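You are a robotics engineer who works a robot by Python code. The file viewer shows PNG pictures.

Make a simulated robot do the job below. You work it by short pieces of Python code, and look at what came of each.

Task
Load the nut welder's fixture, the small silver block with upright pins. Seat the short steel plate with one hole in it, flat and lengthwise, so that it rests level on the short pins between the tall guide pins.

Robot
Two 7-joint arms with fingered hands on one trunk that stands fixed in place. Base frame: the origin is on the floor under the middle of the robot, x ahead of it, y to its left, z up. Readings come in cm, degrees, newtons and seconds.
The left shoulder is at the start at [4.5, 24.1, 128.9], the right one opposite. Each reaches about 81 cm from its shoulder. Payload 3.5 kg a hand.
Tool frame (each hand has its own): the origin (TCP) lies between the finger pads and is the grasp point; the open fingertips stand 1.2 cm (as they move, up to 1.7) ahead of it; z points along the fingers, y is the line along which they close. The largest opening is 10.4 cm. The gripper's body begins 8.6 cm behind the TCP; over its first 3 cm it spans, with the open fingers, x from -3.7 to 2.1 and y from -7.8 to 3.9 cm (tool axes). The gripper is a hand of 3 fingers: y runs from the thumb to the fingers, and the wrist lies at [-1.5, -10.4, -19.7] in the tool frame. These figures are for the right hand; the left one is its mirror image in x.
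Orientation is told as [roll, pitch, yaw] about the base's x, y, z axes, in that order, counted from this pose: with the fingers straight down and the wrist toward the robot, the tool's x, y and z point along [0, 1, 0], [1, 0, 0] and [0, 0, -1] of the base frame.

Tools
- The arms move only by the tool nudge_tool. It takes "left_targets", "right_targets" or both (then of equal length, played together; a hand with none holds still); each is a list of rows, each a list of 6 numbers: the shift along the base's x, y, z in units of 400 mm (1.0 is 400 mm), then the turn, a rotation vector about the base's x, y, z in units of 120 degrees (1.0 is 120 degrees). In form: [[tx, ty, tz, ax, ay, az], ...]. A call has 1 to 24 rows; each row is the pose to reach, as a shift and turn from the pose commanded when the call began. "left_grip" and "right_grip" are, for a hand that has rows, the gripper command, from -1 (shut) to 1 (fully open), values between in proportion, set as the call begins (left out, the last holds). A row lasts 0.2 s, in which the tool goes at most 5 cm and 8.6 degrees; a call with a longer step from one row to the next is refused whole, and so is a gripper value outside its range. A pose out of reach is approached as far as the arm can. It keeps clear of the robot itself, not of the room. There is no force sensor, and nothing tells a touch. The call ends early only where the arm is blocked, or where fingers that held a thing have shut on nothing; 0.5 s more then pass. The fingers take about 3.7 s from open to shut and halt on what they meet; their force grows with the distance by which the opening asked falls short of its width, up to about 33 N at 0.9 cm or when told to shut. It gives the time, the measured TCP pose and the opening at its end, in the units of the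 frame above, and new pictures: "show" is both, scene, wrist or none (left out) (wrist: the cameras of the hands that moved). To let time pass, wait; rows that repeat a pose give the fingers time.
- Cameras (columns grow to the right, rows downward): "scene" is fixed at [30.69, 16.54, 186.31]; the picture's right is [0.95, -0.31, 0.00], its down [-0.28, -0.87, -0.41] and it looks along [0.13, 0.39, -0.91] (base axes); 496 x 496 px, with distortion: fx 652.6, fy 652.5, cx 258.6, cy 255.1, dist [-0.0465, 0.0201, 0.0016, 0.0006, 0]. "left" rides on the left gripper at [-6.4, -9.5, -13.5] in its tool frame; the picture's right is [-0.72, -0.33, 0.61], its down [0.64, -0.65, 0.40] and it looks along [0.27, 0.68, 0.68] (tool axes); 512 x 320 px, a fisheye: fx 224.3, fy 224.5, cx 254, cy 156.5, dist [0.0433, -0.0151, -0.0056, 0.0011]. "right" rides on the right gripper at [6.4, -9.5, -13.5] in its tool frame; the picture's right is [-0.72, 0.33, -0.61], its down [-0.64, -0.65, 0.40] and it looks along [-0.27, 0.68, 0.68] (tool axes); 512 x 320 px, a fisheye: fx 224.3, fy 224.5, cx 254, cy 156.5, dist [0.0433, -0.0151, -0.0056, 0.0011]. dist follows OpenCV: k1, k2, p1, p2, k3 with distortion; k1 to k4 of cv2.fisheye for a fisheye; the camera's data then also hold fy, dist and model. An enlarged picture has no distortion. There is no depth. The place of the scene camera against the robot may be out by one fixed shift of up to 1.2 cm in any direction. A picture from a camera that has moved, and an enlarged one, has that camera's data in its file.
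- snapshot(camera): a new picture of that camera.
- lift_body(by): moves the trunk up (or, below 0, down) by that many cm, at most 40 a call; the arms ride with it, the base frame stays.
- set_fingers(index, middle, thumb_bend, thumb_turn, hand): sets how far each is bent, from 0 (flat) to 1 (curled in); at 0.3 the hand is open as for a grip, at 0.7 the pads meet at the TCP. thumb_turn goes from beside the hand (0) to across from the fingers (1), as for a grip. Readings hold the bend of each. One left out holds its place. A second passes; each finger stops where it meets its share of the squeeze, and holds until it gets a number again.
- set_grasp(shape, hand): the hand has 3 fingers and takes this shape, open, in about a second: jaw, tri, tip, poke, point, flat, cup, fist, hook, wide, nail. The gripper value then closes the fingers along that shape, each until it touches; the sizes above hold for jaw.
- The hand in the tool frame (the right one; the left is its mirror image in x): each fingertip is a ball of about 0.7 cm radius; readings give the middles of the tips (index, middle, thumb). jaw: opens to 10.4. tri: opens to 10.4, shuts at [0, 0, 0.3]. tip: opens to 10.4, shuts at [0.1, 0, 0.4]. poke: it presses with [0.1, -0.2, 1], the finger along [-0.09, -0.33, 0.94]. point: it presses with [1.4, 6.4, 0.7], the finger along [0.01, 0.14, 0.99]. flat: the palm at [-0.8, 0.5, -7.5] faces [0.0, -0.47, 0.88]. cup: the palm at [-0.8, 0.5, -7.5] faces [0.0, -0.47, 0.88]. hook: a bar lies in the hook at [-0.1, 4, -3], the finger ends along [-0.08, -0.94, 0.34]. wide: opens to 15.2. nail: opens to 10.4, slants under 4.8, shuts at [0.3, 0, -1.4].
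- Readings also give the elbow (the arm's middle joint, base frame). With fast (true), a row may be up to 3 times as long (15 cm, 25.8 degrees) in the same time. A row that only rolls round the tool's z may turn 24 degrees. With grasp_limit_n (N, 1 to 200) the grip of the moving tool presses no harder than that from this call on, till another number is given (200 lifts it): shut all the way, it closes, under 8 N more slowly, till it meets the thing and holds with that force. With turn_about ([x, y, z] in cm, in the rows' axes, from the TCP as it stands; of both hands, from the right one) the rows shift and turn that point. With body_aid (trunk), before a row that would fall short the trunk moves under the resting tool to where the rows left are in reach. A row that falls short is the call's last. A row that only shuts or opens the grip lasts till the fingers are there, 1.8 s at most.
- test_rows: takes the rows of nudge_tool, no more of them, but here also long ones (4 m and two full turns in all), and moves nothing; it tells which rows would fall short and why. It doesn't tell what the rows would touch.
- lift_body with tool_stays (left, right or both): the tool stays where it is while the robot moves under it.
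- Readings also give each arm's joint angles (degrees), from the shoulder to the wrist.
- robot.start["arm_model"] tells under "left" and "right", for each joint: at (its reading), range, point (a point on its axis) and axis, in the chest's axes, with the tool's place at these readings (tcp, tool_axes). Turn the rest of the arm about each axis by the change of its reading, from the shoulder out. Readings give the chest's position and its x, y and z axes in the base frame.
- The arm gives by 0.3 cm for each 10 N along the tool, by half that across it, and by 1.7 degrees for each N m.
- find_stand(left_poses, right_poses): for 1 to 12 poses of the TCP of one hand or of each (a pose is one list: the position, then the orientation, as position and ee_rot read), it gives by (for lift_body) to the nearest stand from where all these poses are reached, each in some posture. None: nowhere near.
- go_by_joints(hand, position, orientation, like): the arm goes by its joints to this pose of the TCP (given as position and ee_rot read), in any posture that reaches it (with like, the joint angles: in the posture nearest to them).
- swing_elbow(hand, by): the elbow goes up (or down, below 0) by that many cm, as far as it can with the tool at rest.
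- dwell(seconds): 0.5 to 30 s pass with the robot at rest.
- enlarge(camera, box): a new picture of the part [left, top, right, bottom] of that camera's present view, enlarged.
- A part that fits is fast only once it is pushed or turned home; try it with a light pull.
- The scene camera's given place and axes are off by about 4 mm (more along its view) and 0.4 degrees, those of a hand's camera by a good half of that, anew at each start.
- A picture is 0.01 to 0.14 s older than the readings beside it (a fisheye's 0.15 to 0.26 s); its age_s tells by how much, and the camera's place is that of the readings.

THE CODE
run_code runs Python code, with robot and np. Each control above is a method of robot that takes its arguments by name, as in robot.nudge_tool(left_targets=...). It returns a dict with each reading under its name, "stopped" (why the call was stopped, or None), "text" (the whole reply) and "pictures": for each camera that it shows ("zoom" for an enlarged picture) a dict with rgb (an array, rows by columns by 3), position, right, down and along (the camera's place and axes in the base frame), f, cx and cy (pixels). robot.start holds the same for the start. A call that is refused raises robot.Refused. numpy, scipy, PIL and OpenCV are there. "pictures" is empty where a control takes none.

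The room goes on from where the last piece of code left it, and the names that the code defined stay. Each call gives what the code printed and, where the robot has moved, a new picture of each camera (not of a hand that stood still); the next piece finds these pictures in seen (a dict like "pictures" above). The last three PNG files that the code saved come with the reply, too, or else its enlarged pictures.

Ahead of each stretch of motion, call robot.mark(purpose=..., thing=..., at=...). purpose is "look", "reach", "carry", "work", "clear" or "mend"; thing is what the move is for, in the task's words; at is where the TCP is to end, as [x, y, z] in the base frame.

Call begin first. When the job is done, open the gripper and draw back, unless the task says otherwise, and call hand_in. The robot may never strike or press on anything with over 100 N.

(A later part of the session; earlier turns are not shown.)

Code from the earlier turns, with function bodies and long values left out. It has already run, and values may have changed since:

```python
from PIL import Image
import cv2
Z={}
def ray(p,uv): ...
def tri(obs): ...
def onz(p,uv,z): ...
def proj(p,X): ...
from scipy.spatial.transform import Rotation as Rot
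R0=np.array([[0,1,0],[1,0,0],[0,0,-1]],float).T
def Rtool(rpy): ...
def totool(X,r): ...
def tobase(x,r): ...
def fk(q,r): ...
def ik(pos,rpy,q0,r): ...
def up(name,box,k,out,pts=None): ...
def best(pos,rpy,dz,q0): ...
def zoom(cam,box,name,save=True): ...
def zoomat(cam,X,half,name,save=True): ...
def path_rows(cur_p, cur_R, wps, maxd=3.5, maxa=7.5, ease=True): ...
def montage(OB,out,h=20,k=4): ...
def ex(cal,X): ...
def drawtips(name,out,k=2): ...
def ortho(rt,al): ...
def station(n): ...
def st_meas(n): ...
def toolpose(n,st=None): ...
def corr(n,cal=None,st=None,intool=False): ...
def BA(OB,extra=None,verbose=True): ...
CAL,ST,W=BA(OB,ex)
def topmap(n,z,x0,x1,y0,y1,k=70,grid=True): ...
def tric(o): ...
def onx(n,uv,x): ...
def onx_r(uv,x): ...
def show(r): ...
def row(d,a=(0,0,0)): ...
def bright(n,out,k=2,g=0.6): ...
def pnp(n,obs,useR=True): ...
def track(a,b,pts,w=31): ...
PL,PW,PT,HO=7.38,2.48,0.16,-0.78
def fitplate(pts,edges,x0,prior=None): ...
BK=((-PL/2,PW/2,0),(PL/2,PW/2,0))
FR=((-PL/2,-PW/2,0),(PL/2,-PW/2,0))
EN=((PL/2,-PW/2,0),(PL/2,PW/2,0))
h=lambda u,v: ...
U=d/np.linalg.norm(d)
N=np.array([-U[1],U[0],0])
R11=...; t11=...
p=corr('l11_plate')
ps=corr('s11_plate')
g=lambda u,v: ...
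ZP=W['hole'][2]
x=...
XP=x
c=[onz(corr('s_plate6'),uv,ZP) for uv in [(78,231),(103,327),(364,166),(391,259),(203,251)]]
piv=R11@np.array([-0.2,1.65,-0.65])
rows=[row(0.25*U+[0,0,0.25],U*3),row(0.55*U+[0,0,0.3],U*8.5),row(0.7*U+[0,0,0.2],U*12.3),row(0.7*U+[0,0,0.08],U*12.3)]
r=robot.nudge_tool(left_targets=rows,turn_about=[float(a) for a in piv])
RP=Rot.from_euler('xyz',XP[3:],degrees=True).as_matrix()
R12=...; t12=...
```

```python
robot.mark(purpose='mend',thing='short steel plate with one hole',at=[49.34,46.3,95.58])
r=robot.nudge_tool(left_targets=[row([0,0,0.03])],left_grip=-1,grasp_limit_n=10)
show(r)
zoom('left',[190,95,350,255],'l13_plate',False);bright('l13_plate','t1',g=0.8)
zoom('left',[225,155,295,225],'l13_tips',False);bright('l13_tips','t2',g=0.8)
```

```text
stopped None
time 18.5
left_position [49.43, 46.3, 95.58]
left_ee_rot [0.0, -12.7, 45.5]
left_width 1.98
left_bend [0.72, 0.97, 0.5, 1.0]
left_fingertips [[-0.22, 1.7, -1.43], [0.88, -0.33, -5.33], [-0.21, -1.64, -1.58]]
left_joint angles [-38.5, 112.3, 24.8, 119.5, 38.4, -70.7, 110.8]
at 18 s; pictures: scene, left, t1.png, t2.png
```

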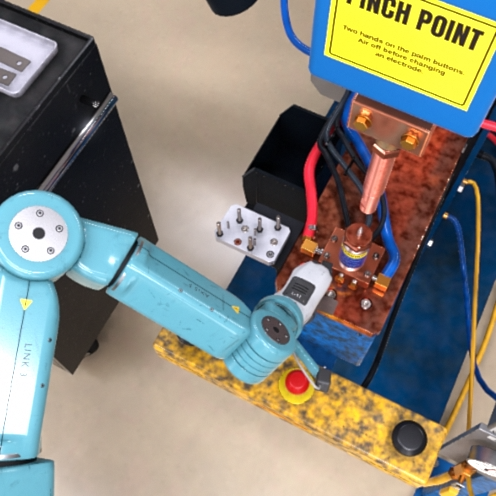

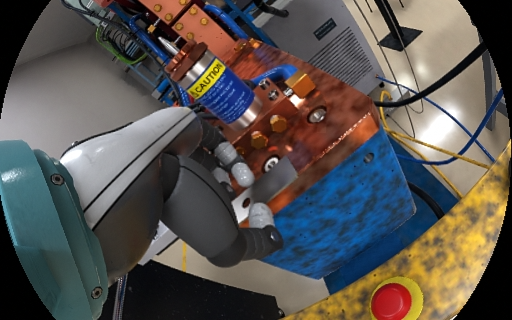

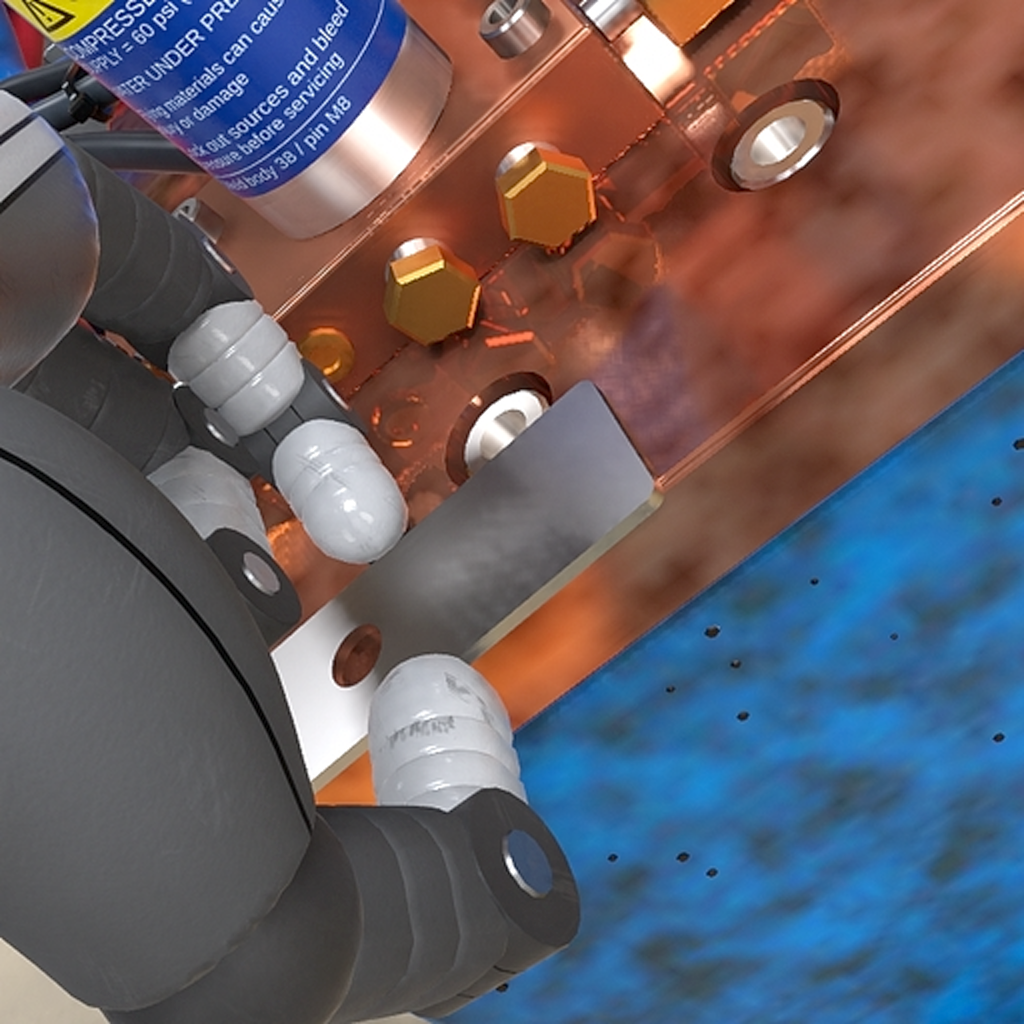

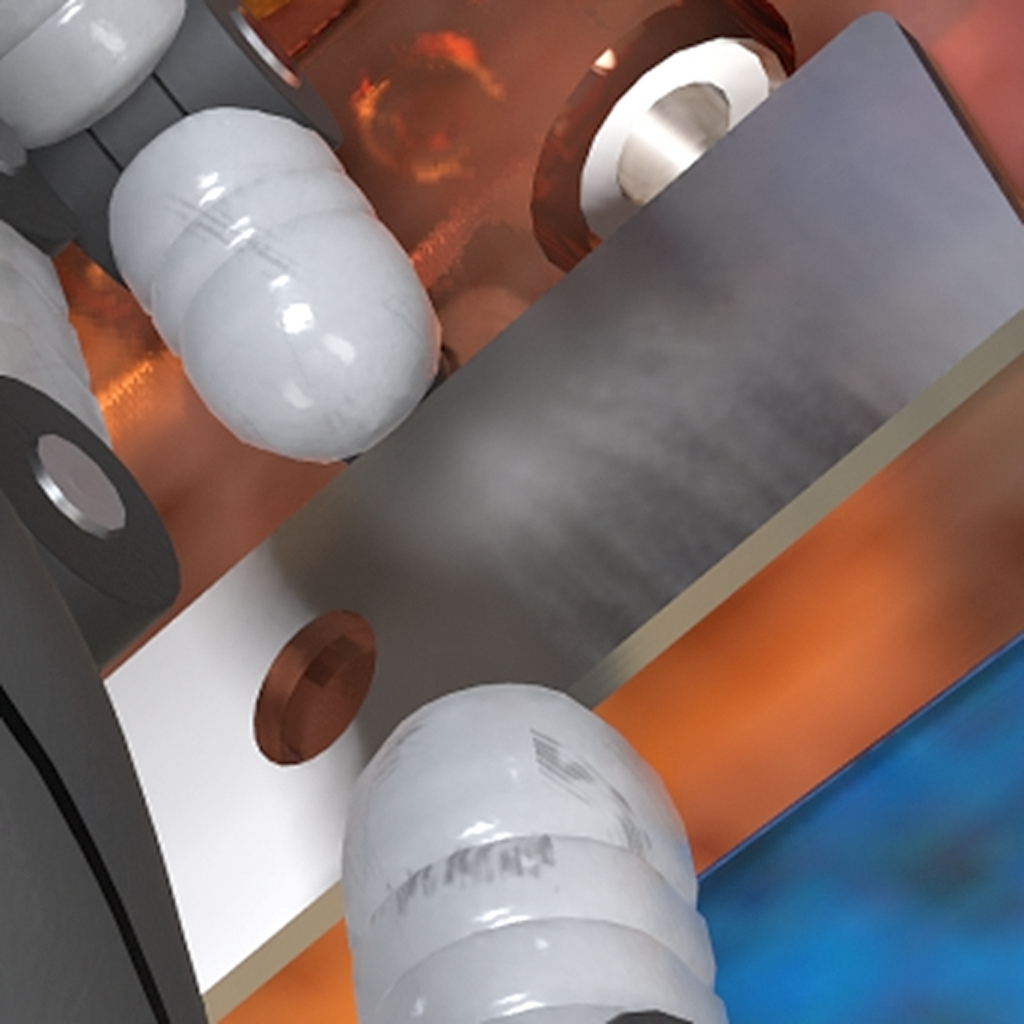

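```python
robot.mark(purpose='carry',thing='short steel plate with one hole',at=[49.3,47.3,98.1])
r=robot.nudge_tool(left_targets=[row([0,0,0.5]),row([0,0,1.2]),row(0.35*N-0.3*U+[0,0,1.9]),row(0.7*N-0.7*U+[0,0,2.5])])
show(r)
zoom('left',[190,95,350,255],'l14_plate',False);bright('l14_plate','t1',g=0.8)
zoomat('right',[49,46,97.5],25,'r14_plate',False);up('r14_plate',[130,350,330,490],5,'t2')
zoomat('scene',[49,46,98.5],41,'s14_plate',False);bright('s14_plate','t3',g=0.8)
```

```text
stopped None
time 19.7
left_position [49.31, 47.25, 97.72]
left_ee_rot [0.0, -12.6, 45.5]
left_width 1.82
left_bend [0.72, 1.0, 0.5, 1.0]
left_fingertips [[-0.19, 1.76, -1.32], [0.88, -0.3, -5.8], [-0.3, -1.62, -1.56]]
left_joint angles [-32.8, 109.6, 24.2, 119.4, 41.5, -71.4, 104.7]
at 20 s; pictures: scene, left, t1.png, t2.png, t3.png
```

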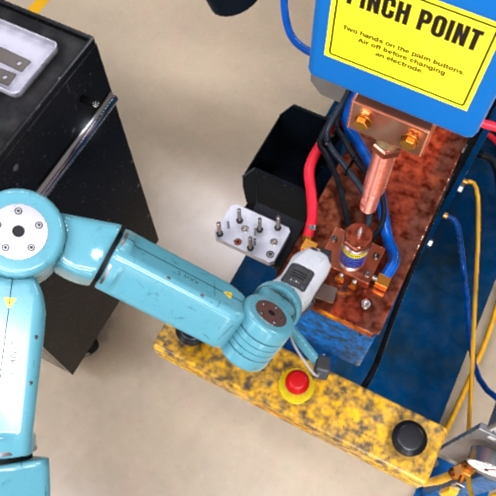

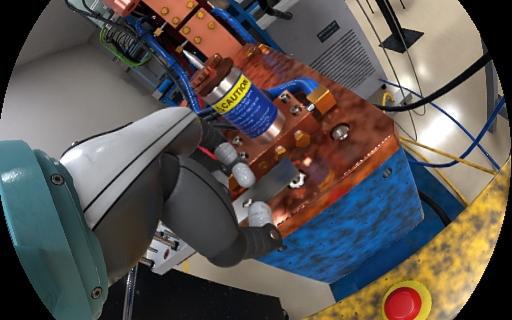

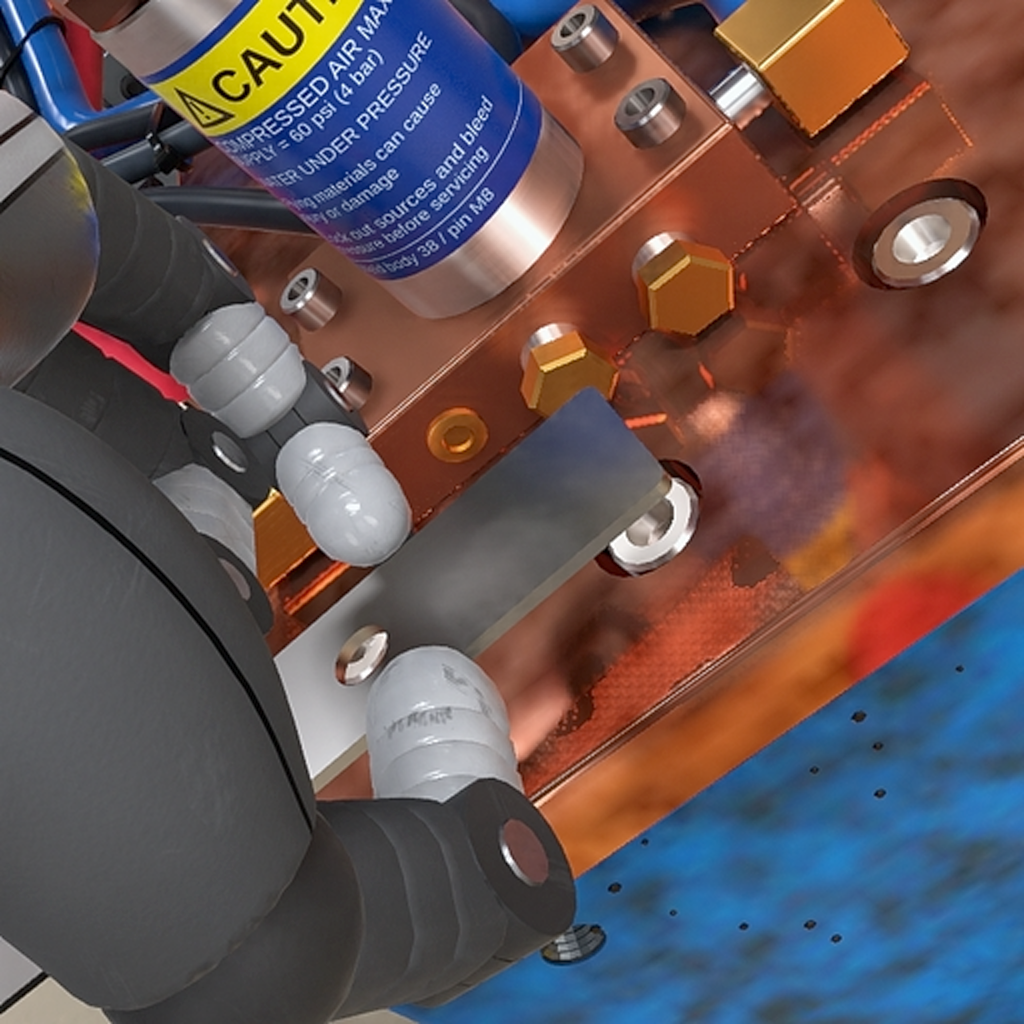

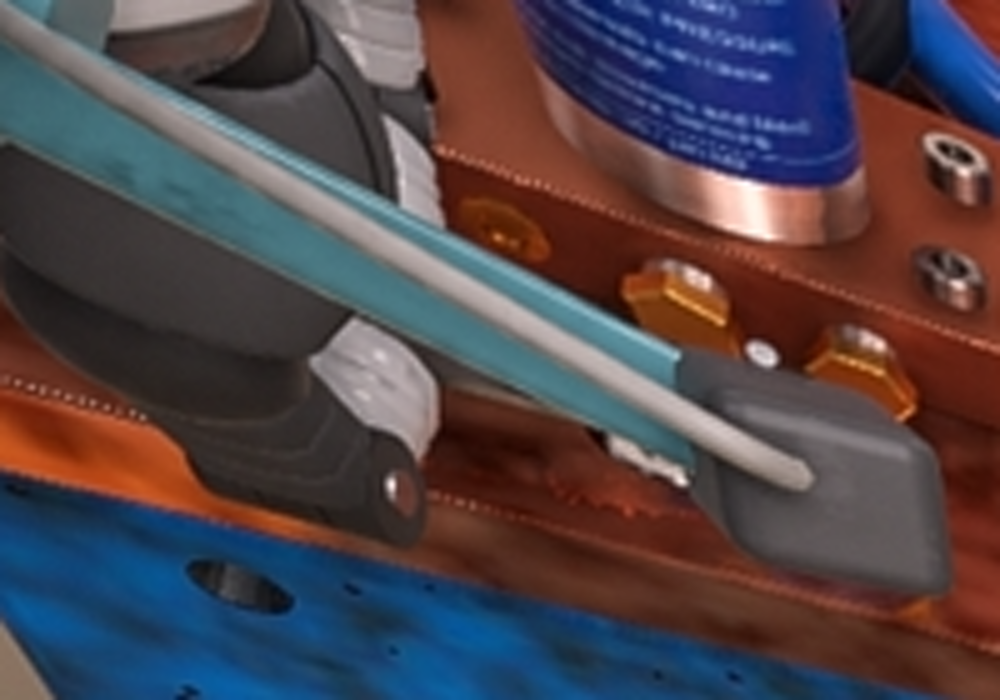

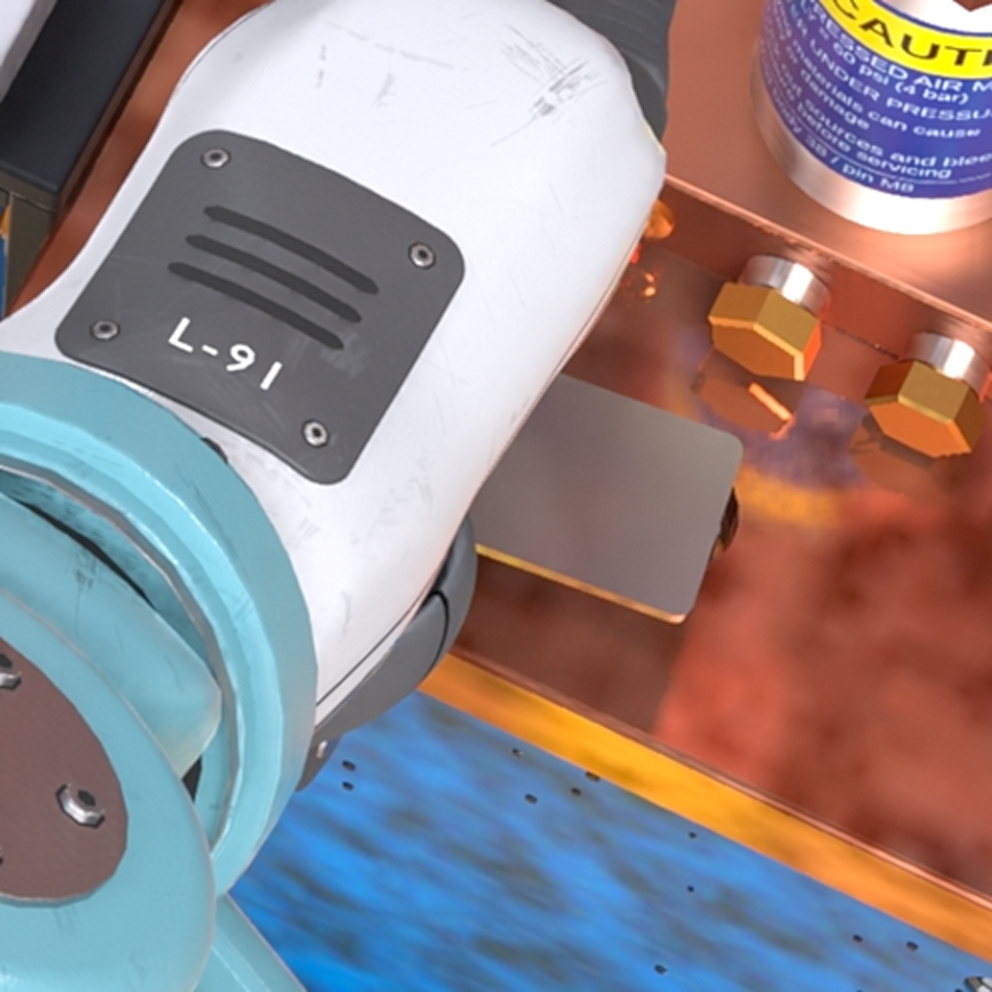

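```python
PW=2.50
t14,R14=pnp('l14_plate',[('l14_plate',W['boltR'],h(921,239)),('l14_plate',W['sock'],h(457,435)),('l14_plate',W['bolt_blk2'],h(642,101)),('l14_plate',W['bolt_rear'],h(300,291))])
p=corr('l14_plate');ps=corr('s14_plate')
x=fitplate([(p,(HO,0,0),h(362,655),1)],
 [(p,BK,h(430,517),1),(p,BK,h(570,398),1),(p,BK,h(290,640),1),(p,EN,h(606,401),1),(p,EN,h(655,459),1),(p,FR,h(650,491),1),(p,FR,h(480,635),1),(p,FR,h(330,764),1),
  (ps,BK,h(580,380),1),(ps,BK,h(720,429),1),(ps,EN,h(738,465),1),(ps,EN,h(694,595),1),(ps,FR,h(490,548),1),(ps,FR,h(660,609),1)],[49.3,46,99,0,0,-45])
X14=x
def intool(x,t,Rt):
    Rp=Rot.from_euler('xyz',x[3:],degrees=True).as_matrix();return Rt.T@(x[:3]-t),Rt.T@Rp
print(intool(x,t14,R14))
zoom('left',[220,145,310,235],'l14_tips',False)
r=robot.dwell(seconds=1);show(r)
zoom('left',[220,145,310,235],'l15_tips',False)
zoom('left',[190,95,350,255],'l15_plate',False)
Image.fromarray(np.hstack([Z['l14_tips']['rgb'],Z['l15_tips']['rgb'],np.clip(4*np.abs(Z['l14_tips']['rgb'].astype(int)-Z['l15_tips']['rgb']),0,255).astype(np.uint8)])).save('t1.png')
```

```text
pnp [49.34 47.18 97.9 ] [ 0.03 -0.06  0.04  0.05  0.01 -0.06] [ 0.61  1.52  0.25 -0.32 -0.87 -0.3  -0.01 -1.38]
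plate [ 49.28  46.95  98.94  -1.88   4.29 -37.82] sd [0.02 0.03 0.03 0.55 0.63 0.59] rms 1.3383302504698418
(array([-0.13,  0.02, -1.06]), array([[-0.99,  0.12, -0.07],
       [ 0.1 ,  0.96,  0.26],
       [ 0.1 ,  0.25, -0.96]]))
stopped None
time 20.7
left_position [49.33, 47.23, 97.72]
left_ee_rot [0.0, -12.6, 45.5]
left_width 1.82
left_bend [0.72, 1.0, 0.5, 1.0]
left_fingertips [[-0.19, 1.76, -1.32], [0.88, -0.3, -5.8], [-0.3, -1.62, -1.56]]
left_joint angles [-32.9, 109.6, 24.2, 119.4, 41.4, -71.4, 104.8]
at 21 s; pictures: scene, t1.png
```

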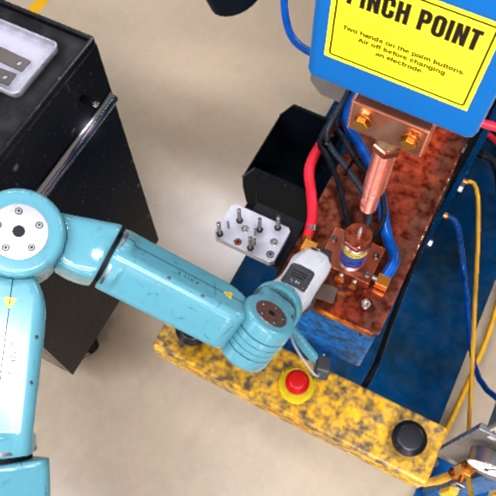

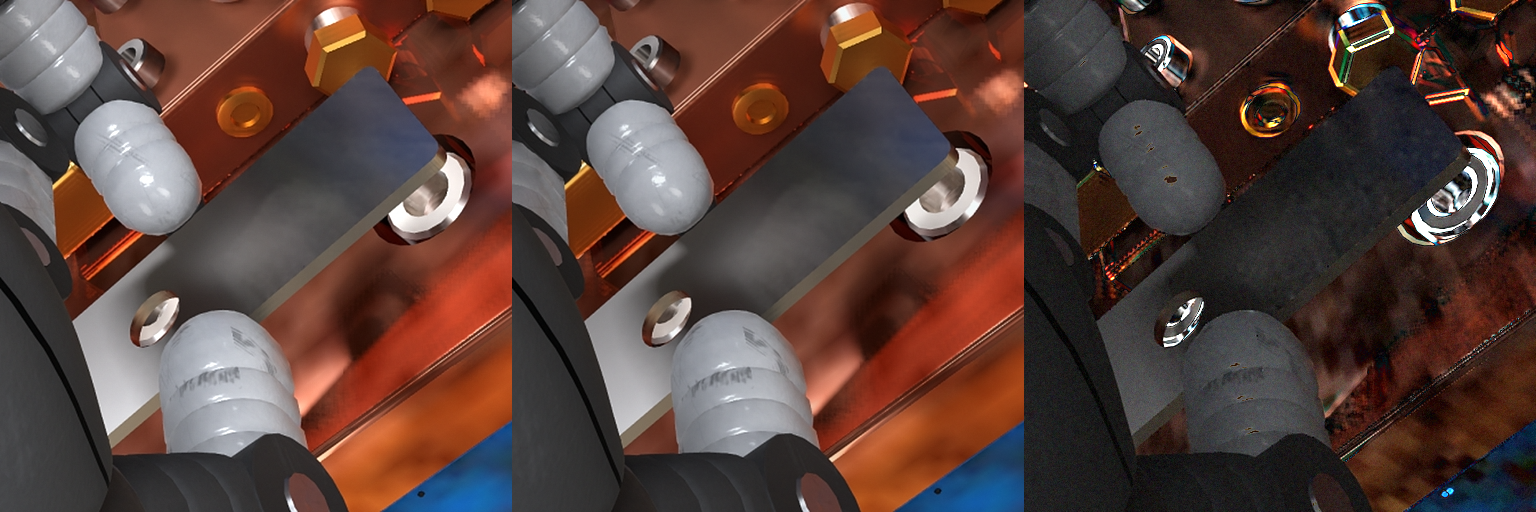

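```python
zoomat('scene',[49,46,98.5],41,'s15_plate',False)
def refine_edge(n,a,b,ts,w=5):
    # sub-pixel edge points near the segment a-b
    from scipy.ndimage import map_coordinates,gaussian_filter1d
    im=Z[n]['rgb'].astype(float);a=np.array(a,float);b=np.array(b,float);d=(b-a)/np.linalg.norm(b-a);nn=np.array([-d[1],d[0]]);out=[]
    s=np.arange(-w,w+.01,0.25)
    for t in ts:
        c=a+(b-a)*t;pts=c+s[:,None,None]*nn+np.arange(-3,4)[None,:,None]*d
        prof=np.stack([map_coordinates(im[...,k],[pts[...,1],pts[...,0]],order=1).mean(1) for k in range(3)],1)
        gr=np.linalg.norm(gaussian_filter1d(prof,2.5,axis=0,order=1),axis=1);out.append(c+s[np.argmax(gr)]*nn)
    return out
L=[('boltR',h(921,239)),('sock',h(457,435)),('bolt_blk2',h(642,101)),('bolt_rear',h(300,291))]
dd=track('l14_plate','l15_plate',[uv for _,uv in L]);print(dd)
t15,R15=pnp('l15_plate',[('l15_plate',W[k],np.array(uv)+d) for (k,uv),d in zip(L,dd)])
p=corr('l15_tips');ps=corr('s15_plate')
EL=[(BK,q) for q in refine_edge('l15_tips',(215,193),(355,75),np.linspace(0,1,5),3)+refine_edge('l15_tips',(85,307),(150,250),np.linspace(0,1,3),3)]
EL+=[(EN,q) for q in refine_edge('l15_tips',(383,77),(432,135),np.linspace(0,1,4),3)]
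EL+=[(FR,q) for q in refine_edge('l15_tips',(262,305),(420,168),np.linspace(0,1,5),3)+refine_edge('l15_tips',(115,430),(152,398),[0,1],3)]
ES=[(BK,q) for q in refine_edge('s15_plate',h(580,380),h(715,427),np.linspace(0,1,4),4)]+[(EN,q) for q in refine_edge('s15_plate',h(738,465),h(694,595),np.linspace(0,1,4),4)]+[(FR,q) for q in refine_edge('s15_plate',h(490,546),h(660,607),np.linspace(0,1,4),2.5)]
x=fitplate([(p,(HO,0,0),(154.5,318.5),0.7)],[(p,e,q,1) for e,q in EL]+[(ps,e,q,1.5) for e,q in ES],X14)
X15=x;cT,RT=intool(x,t15,R15);print(cT)
Rp=Rot.from_euler('xyz',x[3:],degrees=True).as_matrix()
up('l15_tips',[0,0,512,512],2,'t1',[q for _,q in EL]+[proj(p,x[:3]+Rp@c) for c in BK+FR+((HO,0,0),)])
up('s15_plate',[200,150,400,350],4,'t2',[q for _,q in ES]+[proj(ps,x[:3]+Rp@c) for c in BK+FR])
for k,uv in [('s2',(257.3,173.5)),('s3',(255.7,233.5))]: W[k]=onz(corr('s_fix6'),uv,W['s1'][2])
d=(W['E']-W['A'])+(W['C']-W['B']);d[2]=0;U=d/np.linalg.norm(d);N=np.array([-U[1],U[0],0]);HD=np.degrees(np.arctan2(U[1],U[0]));print(HD)
for k in ['A','B','C','D','E','s1','s2','s3']:print(k,round(W[k]@U,2),round(W[k]@N,2),round(W[k][2],2))
for xx in [0.0,0.2]:
    m=onx('l14_plate',h(230,450),xx)+[1.0,0,0];print('mPIP',m,RT.T@(m-cT))
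    m=onx('l14_plate',h(228,580),xx)+[0.85,0,0];print('mDIP',m,RT.T@(m-cT))
for t in r['left_fingertips']:print(RT.T@(np.array(t)-cT))
```

```text
[[ 2.5  -2.32]
 [ 1.94 -1.69]
 [ 2.06 -2.09]
 [ 1.54 -1.51]]
pnp [49.28 47.24 97.89] [-0.05  0.02  0.03  0.05  0.02 -0.06] [ 0.57  1.64  0.17 -0.37 -0.88 -0.26  0.02 -1.42]
plate [ 49.23  46.92  98.96  -2.65   4.51 -37.3 ] sd [0.01 0.02 0.02 0.21 0.35 0.39] rms 0.3588178851241176
[-0.19 -0.02 -1.1 ]
-45.20106736601527
A -14.65 69.68 102.22
B -13.07 73.05 102.22
C -9.64 73.05 102.22
D -7.33 74.6 102.22
E -9.47 69.68 102.22
s1 -14.06 71.28 100.27
s2 -9.9 72.09 100.27
s3 -9.17 70.59 100.27
mPIP [ 1.    1.96 -3.46] [-1.21  1.43  2.71]
mDIP [ 0.85 -0.57 -4.33] [-1.42 -1.23  2.88]
mPIP [ 1.2   2.31 -3.15] [-1.34  1.88  2.5 ]
mDIP [ 1.05 -0.29 -4.05] [-1.56 -0.87  2.67]
[0.17 1.65 0.69]
[-1.57 -1.35  4.36]
[-0.11 -1.66  0.01]
at 21 s; pictures: t1.png, t2.png
```

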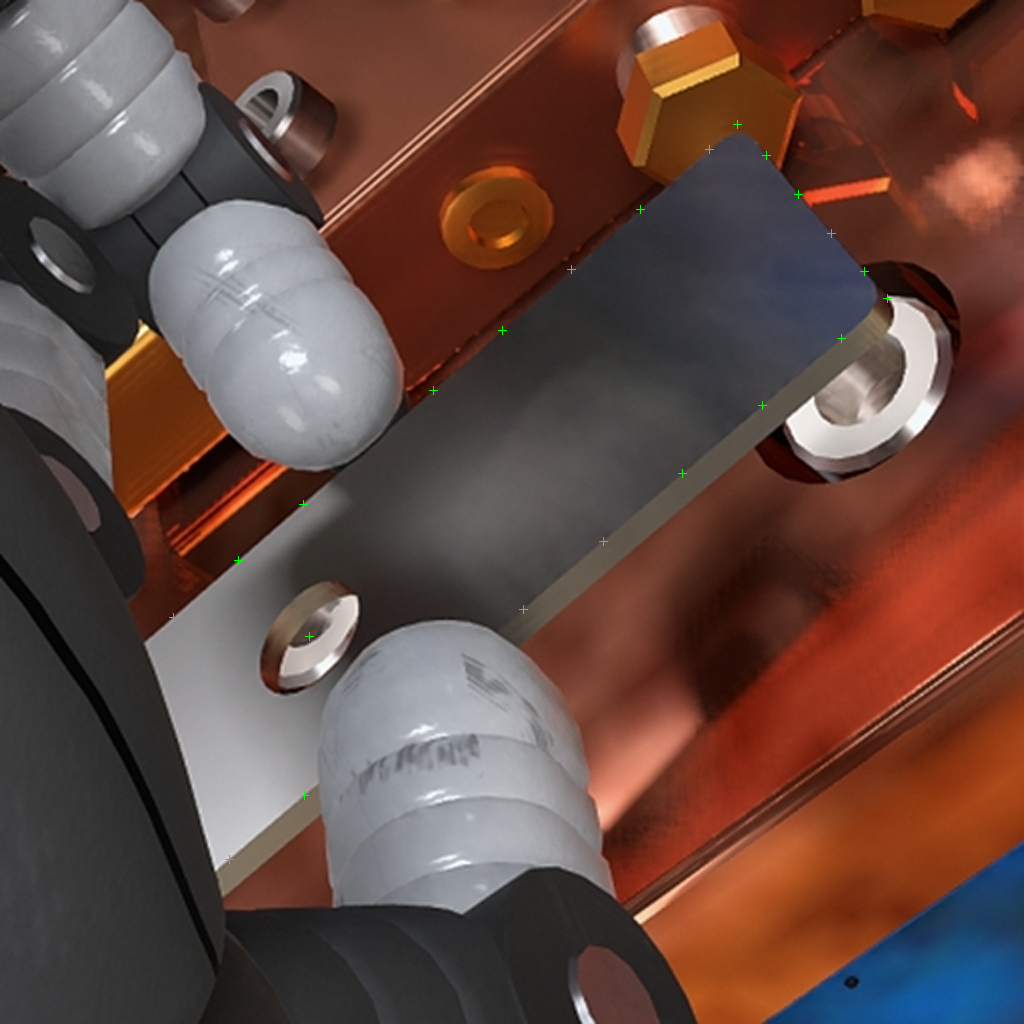

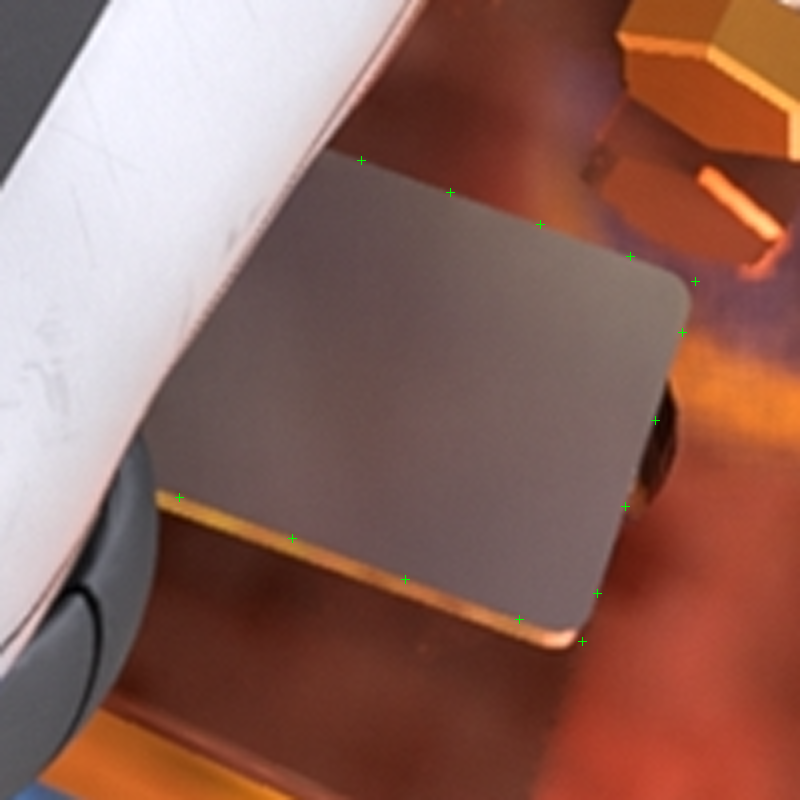

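```python
def tool_for(c,rpy):
    Rp=Rot.from_euler('xyz',rpy,degrees=True).as_matrix();Rt=Rp@RT.T;return np.array(c)-Rt@cT,Rt
ez=np.array([0,0,1.])
NM=np.mean([W[k]@N for k in 'ABCE'])
wps=[tool_for(-1.0*U+69.0*N+103.2*ez,[-1.5,2.5,-41]),tool_for(-7*U+70.8*N+104.8*ez,[0,0,HD]),tool_for(-11*U+NM*N+104.4*ez,[0,0,HD]),tool_for(-11.4*U+NM*N+103.4*ez,[0,0,HD])]
rows=path_rows(t15,R15,wps,maxd=2.0,maxa=4)
q=robot.test_rows(left_targets=rows);print(len(rows),q['text'])
if 'every row is in reach' in q['text']:
    robot.mark(purpose='carry',thing='short steel plate with one hole',at=[float(a) for a in wps[-1][0]])
    r=robot.nudge_tool(left_targets=rows);show(r)
    zoomat('scene',[42.5,58,101.5],41,'s16_fix',False);bright('s16_fix','t3',g=0.9)
    zoomat('right',[43,57,101],25,'r16_fix',False);bright('r16_fix','t2',g=0.8)
    zoom('left',[190,95,350,255],'l16_plate',False);bright('l16_plate','t1',g=0.8)
    zoom('left',[220,145,310,235],'l16_tips',False)
    print(wps[-1][0],toolpose('l16_plate')[0])
```

```text
10 every row is in reach
left fingertips at the last pose, as now bent (base frame): [[44.0, 59.4, 104.1], [40.6, 58.6, 107.8], [41.4, 57.2, 103.5]]
stopped stopped in row 4 (left hand): the held thing left the tool; the commanded pose is now the measured one
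time 22.1
left_position [48.34, 49.82, 102.24]
left_ee_rot [-1.7, -13.9, 42.0]
left_width 0.0
left_bend [0.76, 0.93, 0.51, 1.0]
left_fingertips [[-0.34, 0.53, -1.29], [0.91, -0.43, -4.63], [-0.25, -0.66, -1.54]]
left_joint angles [-17.0, 95.2, 22.1, 120.8, 41.8, -73.7, 85.3]
[ 42.79  58.66 102.33] [ 48.36  49.7  102.31]
at 22 s; pictures: scene, left, t3.png, t2.png, t1.png
```

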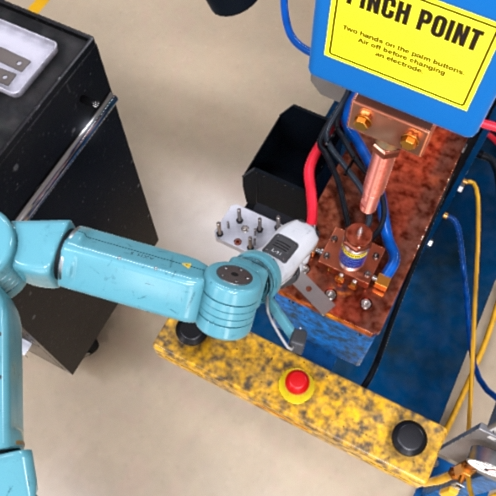

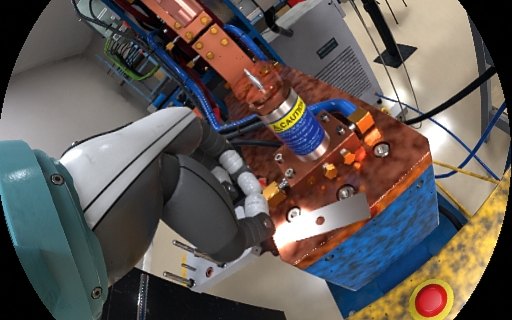

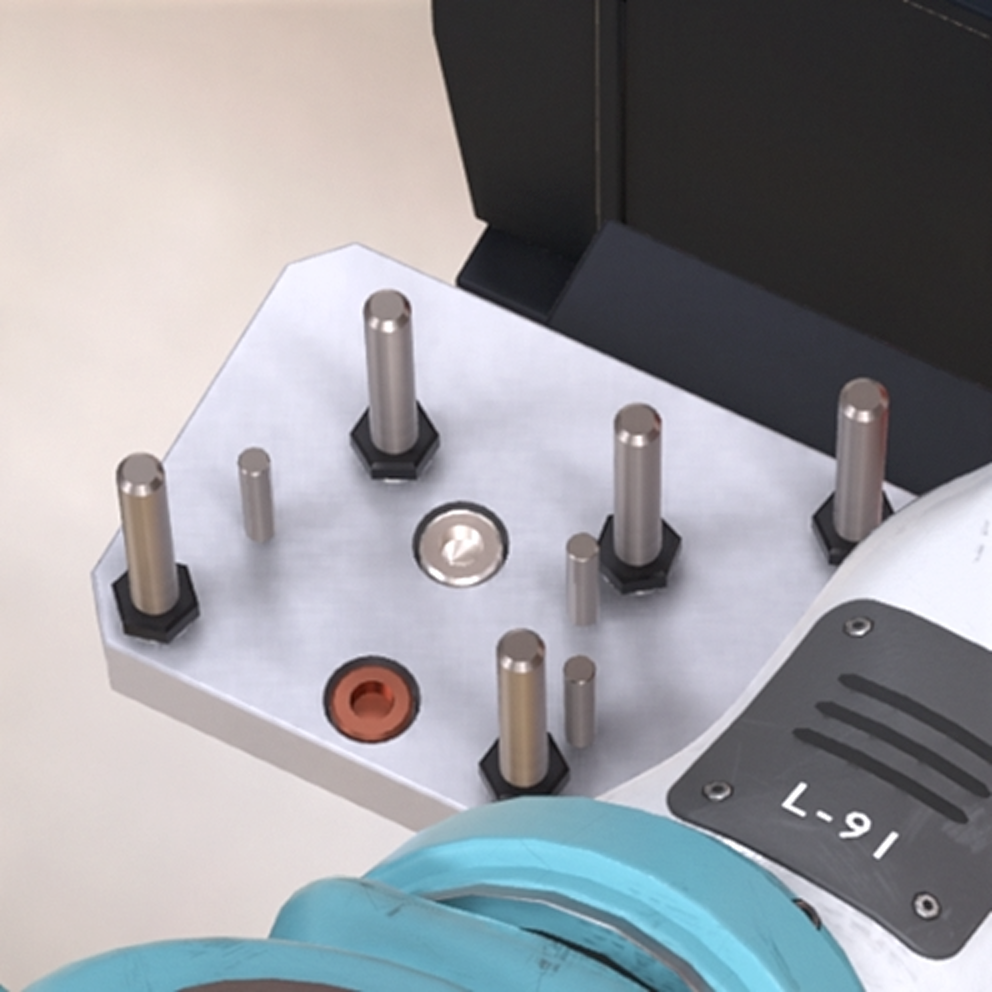

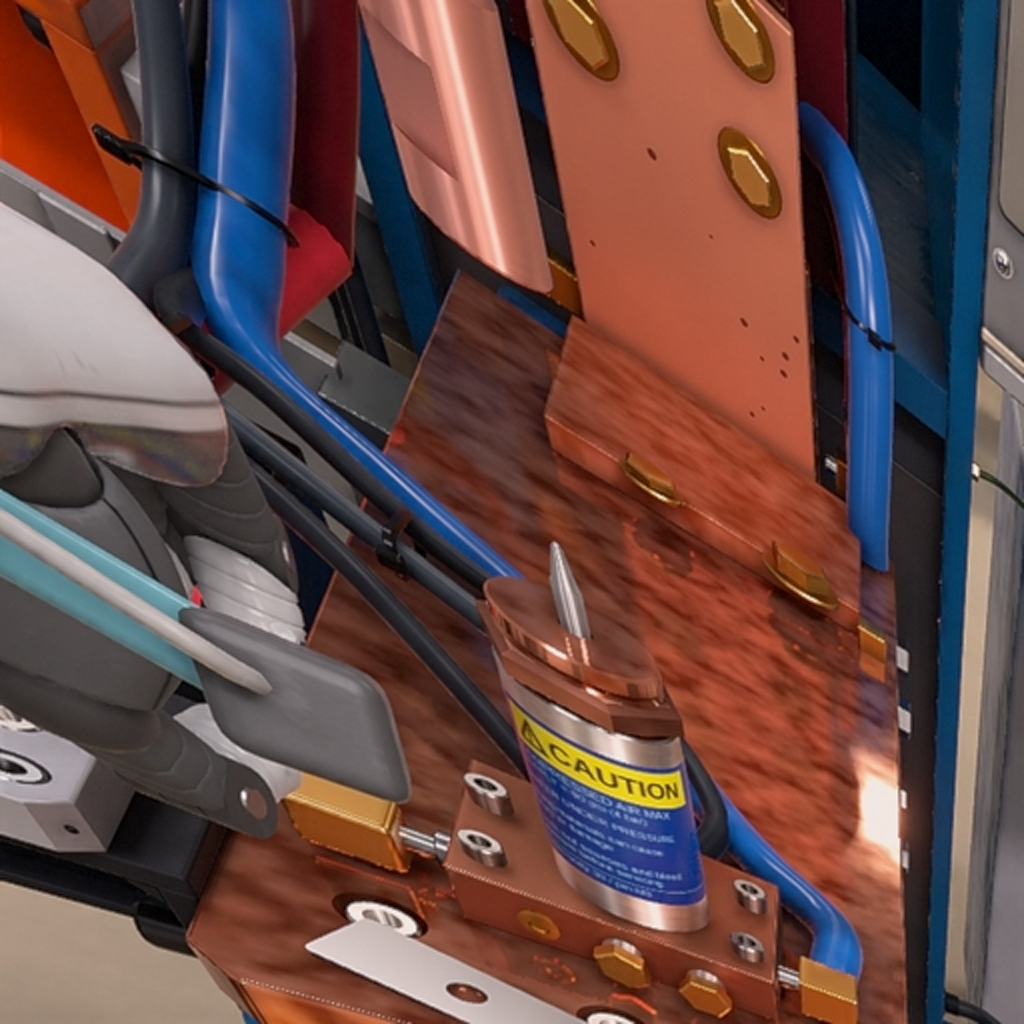

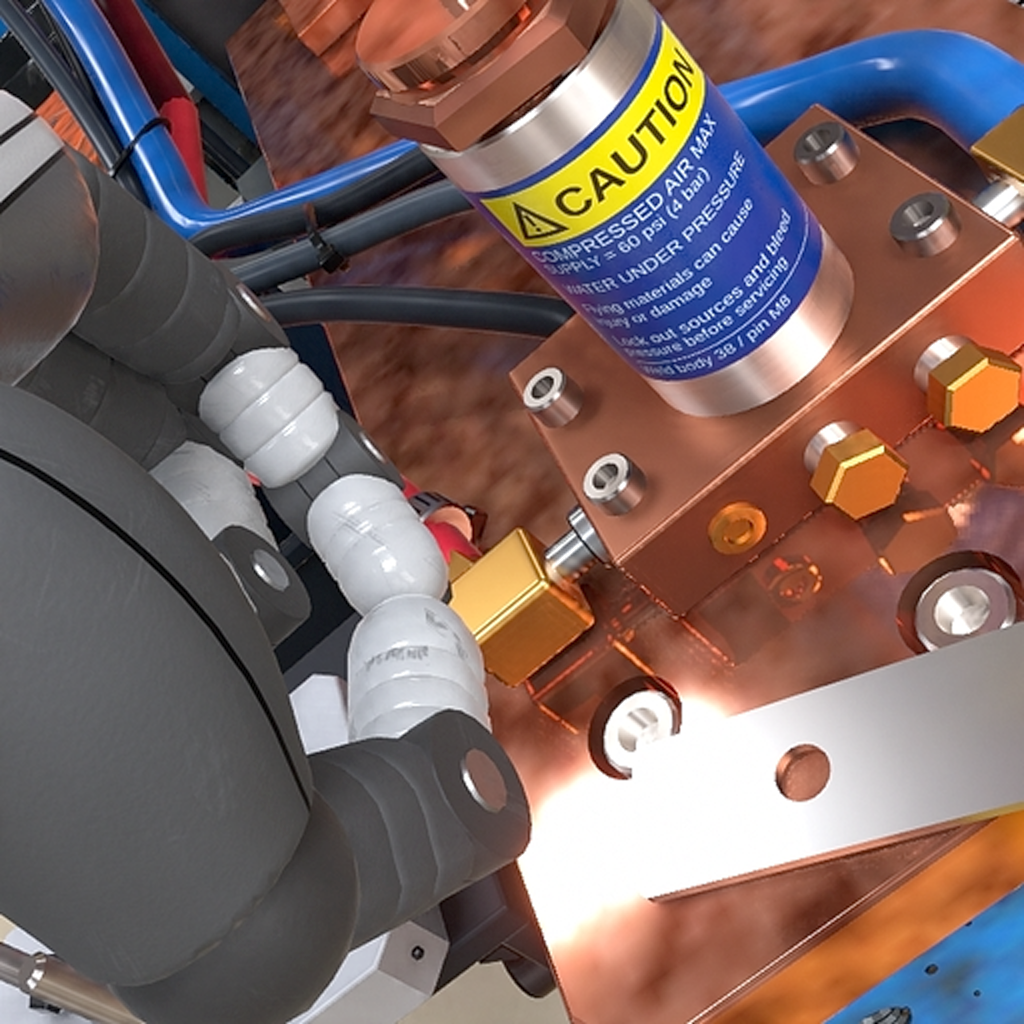

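```python
zoom('scene',[262,255,362,355],'s17_plate',False)
zoom('scene',[322,262,412,352],'s17_corner',False)
zoom('left',[270,160,400,290],'l17_plate',False)
zoom('left',[330,90,470,230],'l17_corner',False)
zoom('right',[60,10,130,80],'r17_corner',False)
t16,R16=pnp('l16_plate',[('l16_plate',W['bolt_blk'],h(606,476)),('l16_plate',W['sock'],h(738,527)),('l16_plate',W['bolt_blk2'],h(918,214)),('l16_plate',W['bolt_rear'],h(544,388)),('l16_plate',W['boltM'],h(961,610))])
def topun(n,z,u0,u1,n0,n1,k=50):
    p=corr(n)
    us=u0+np.arange(int((u1-u0)*k))/k;ns=n1-np.arange(int((n1-n0)*k))/k
    Ug,Ng=np.meshgrid(us,ns);V=Ug[...,None]*U+Ng[...,None]*N+z*ez-p['position']
    c=V@np.array([p['right'],p['down'],p['along']]).T
    im=cv2.remap(p['rgb'],(p['cx']+p['f']*c[...,0]/c[...,2]).astype('f'),(p['cy']+p['f']*c[...,1]/c[...,2]).astype('f'),cv2.INTER_CUBIC)
    for x in range(int(np.ceil(u0)),int(u1)+1):
        for y in range(int(np.ceil(n0)),int(n1)+1): cv2.drawMarker(im,(int((x-u0)*k),int((n1-y)*k)),(0,255,0),cv2.MARKER_CROSS,5,1)
        cv2.putText(im,str(x),(int((x-u0)*k)-8,12),0,0.4,(0,255,0),1)
    for y in range(int(np.ceil(n0)),int(n1)+1): cv2.putText(im,str(y),(0,int((n1-y)*k)+4),0,0.4,(0,255,0),1)
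    return im
Image.fromarray(np.hstack([topun('s17_plate',ZP-0.1,-7,6,64,76,55),topun('s17_corner',ZP-0.1,6,17,64,76,55)])).save('t1.png')
Image.fromarray(np.hstack([Z['l17_plate']['rgb'],Z['l17_corner']['rgb']])).save('t2.png')
Image.fromarray(np.hstack([Z['s17_corner']['rgb'],Z['r17_corner']['rgb'][:496]])).save('t3.png')
for p in [[49.3,47.3,95.6,0,0,-62],[55.5,41,96,0,0,-10],[42.6,58.3,100,0,0,-45],[42.6,58.3,105,0,0,-45]]:
    print(p,robot.find_stand(left_poses=[p])['text'])
```

```text
pnp [ 48.35  49.68 102.22] [-0.01 -0.02 -0.09 -0.01  0.    0.01] [-0.11  0.13 -0.19  0.61 -0.27  0.2   0.4  -0.35  0.29 -0.49]
[49.3, 47.3, 95.6, 0, 0, -62] by: -10.0
[55.5, 41, 96, 0, 0, -10] by: 0.0
[42.6, 58.3, 100, 0, 0, -45] by: -10.0
[42.6, 58.3, 105, 0, 0, -45] by: 0.0
at 22 s; pictures: scene, t1.png, t2.png, t3.png
```

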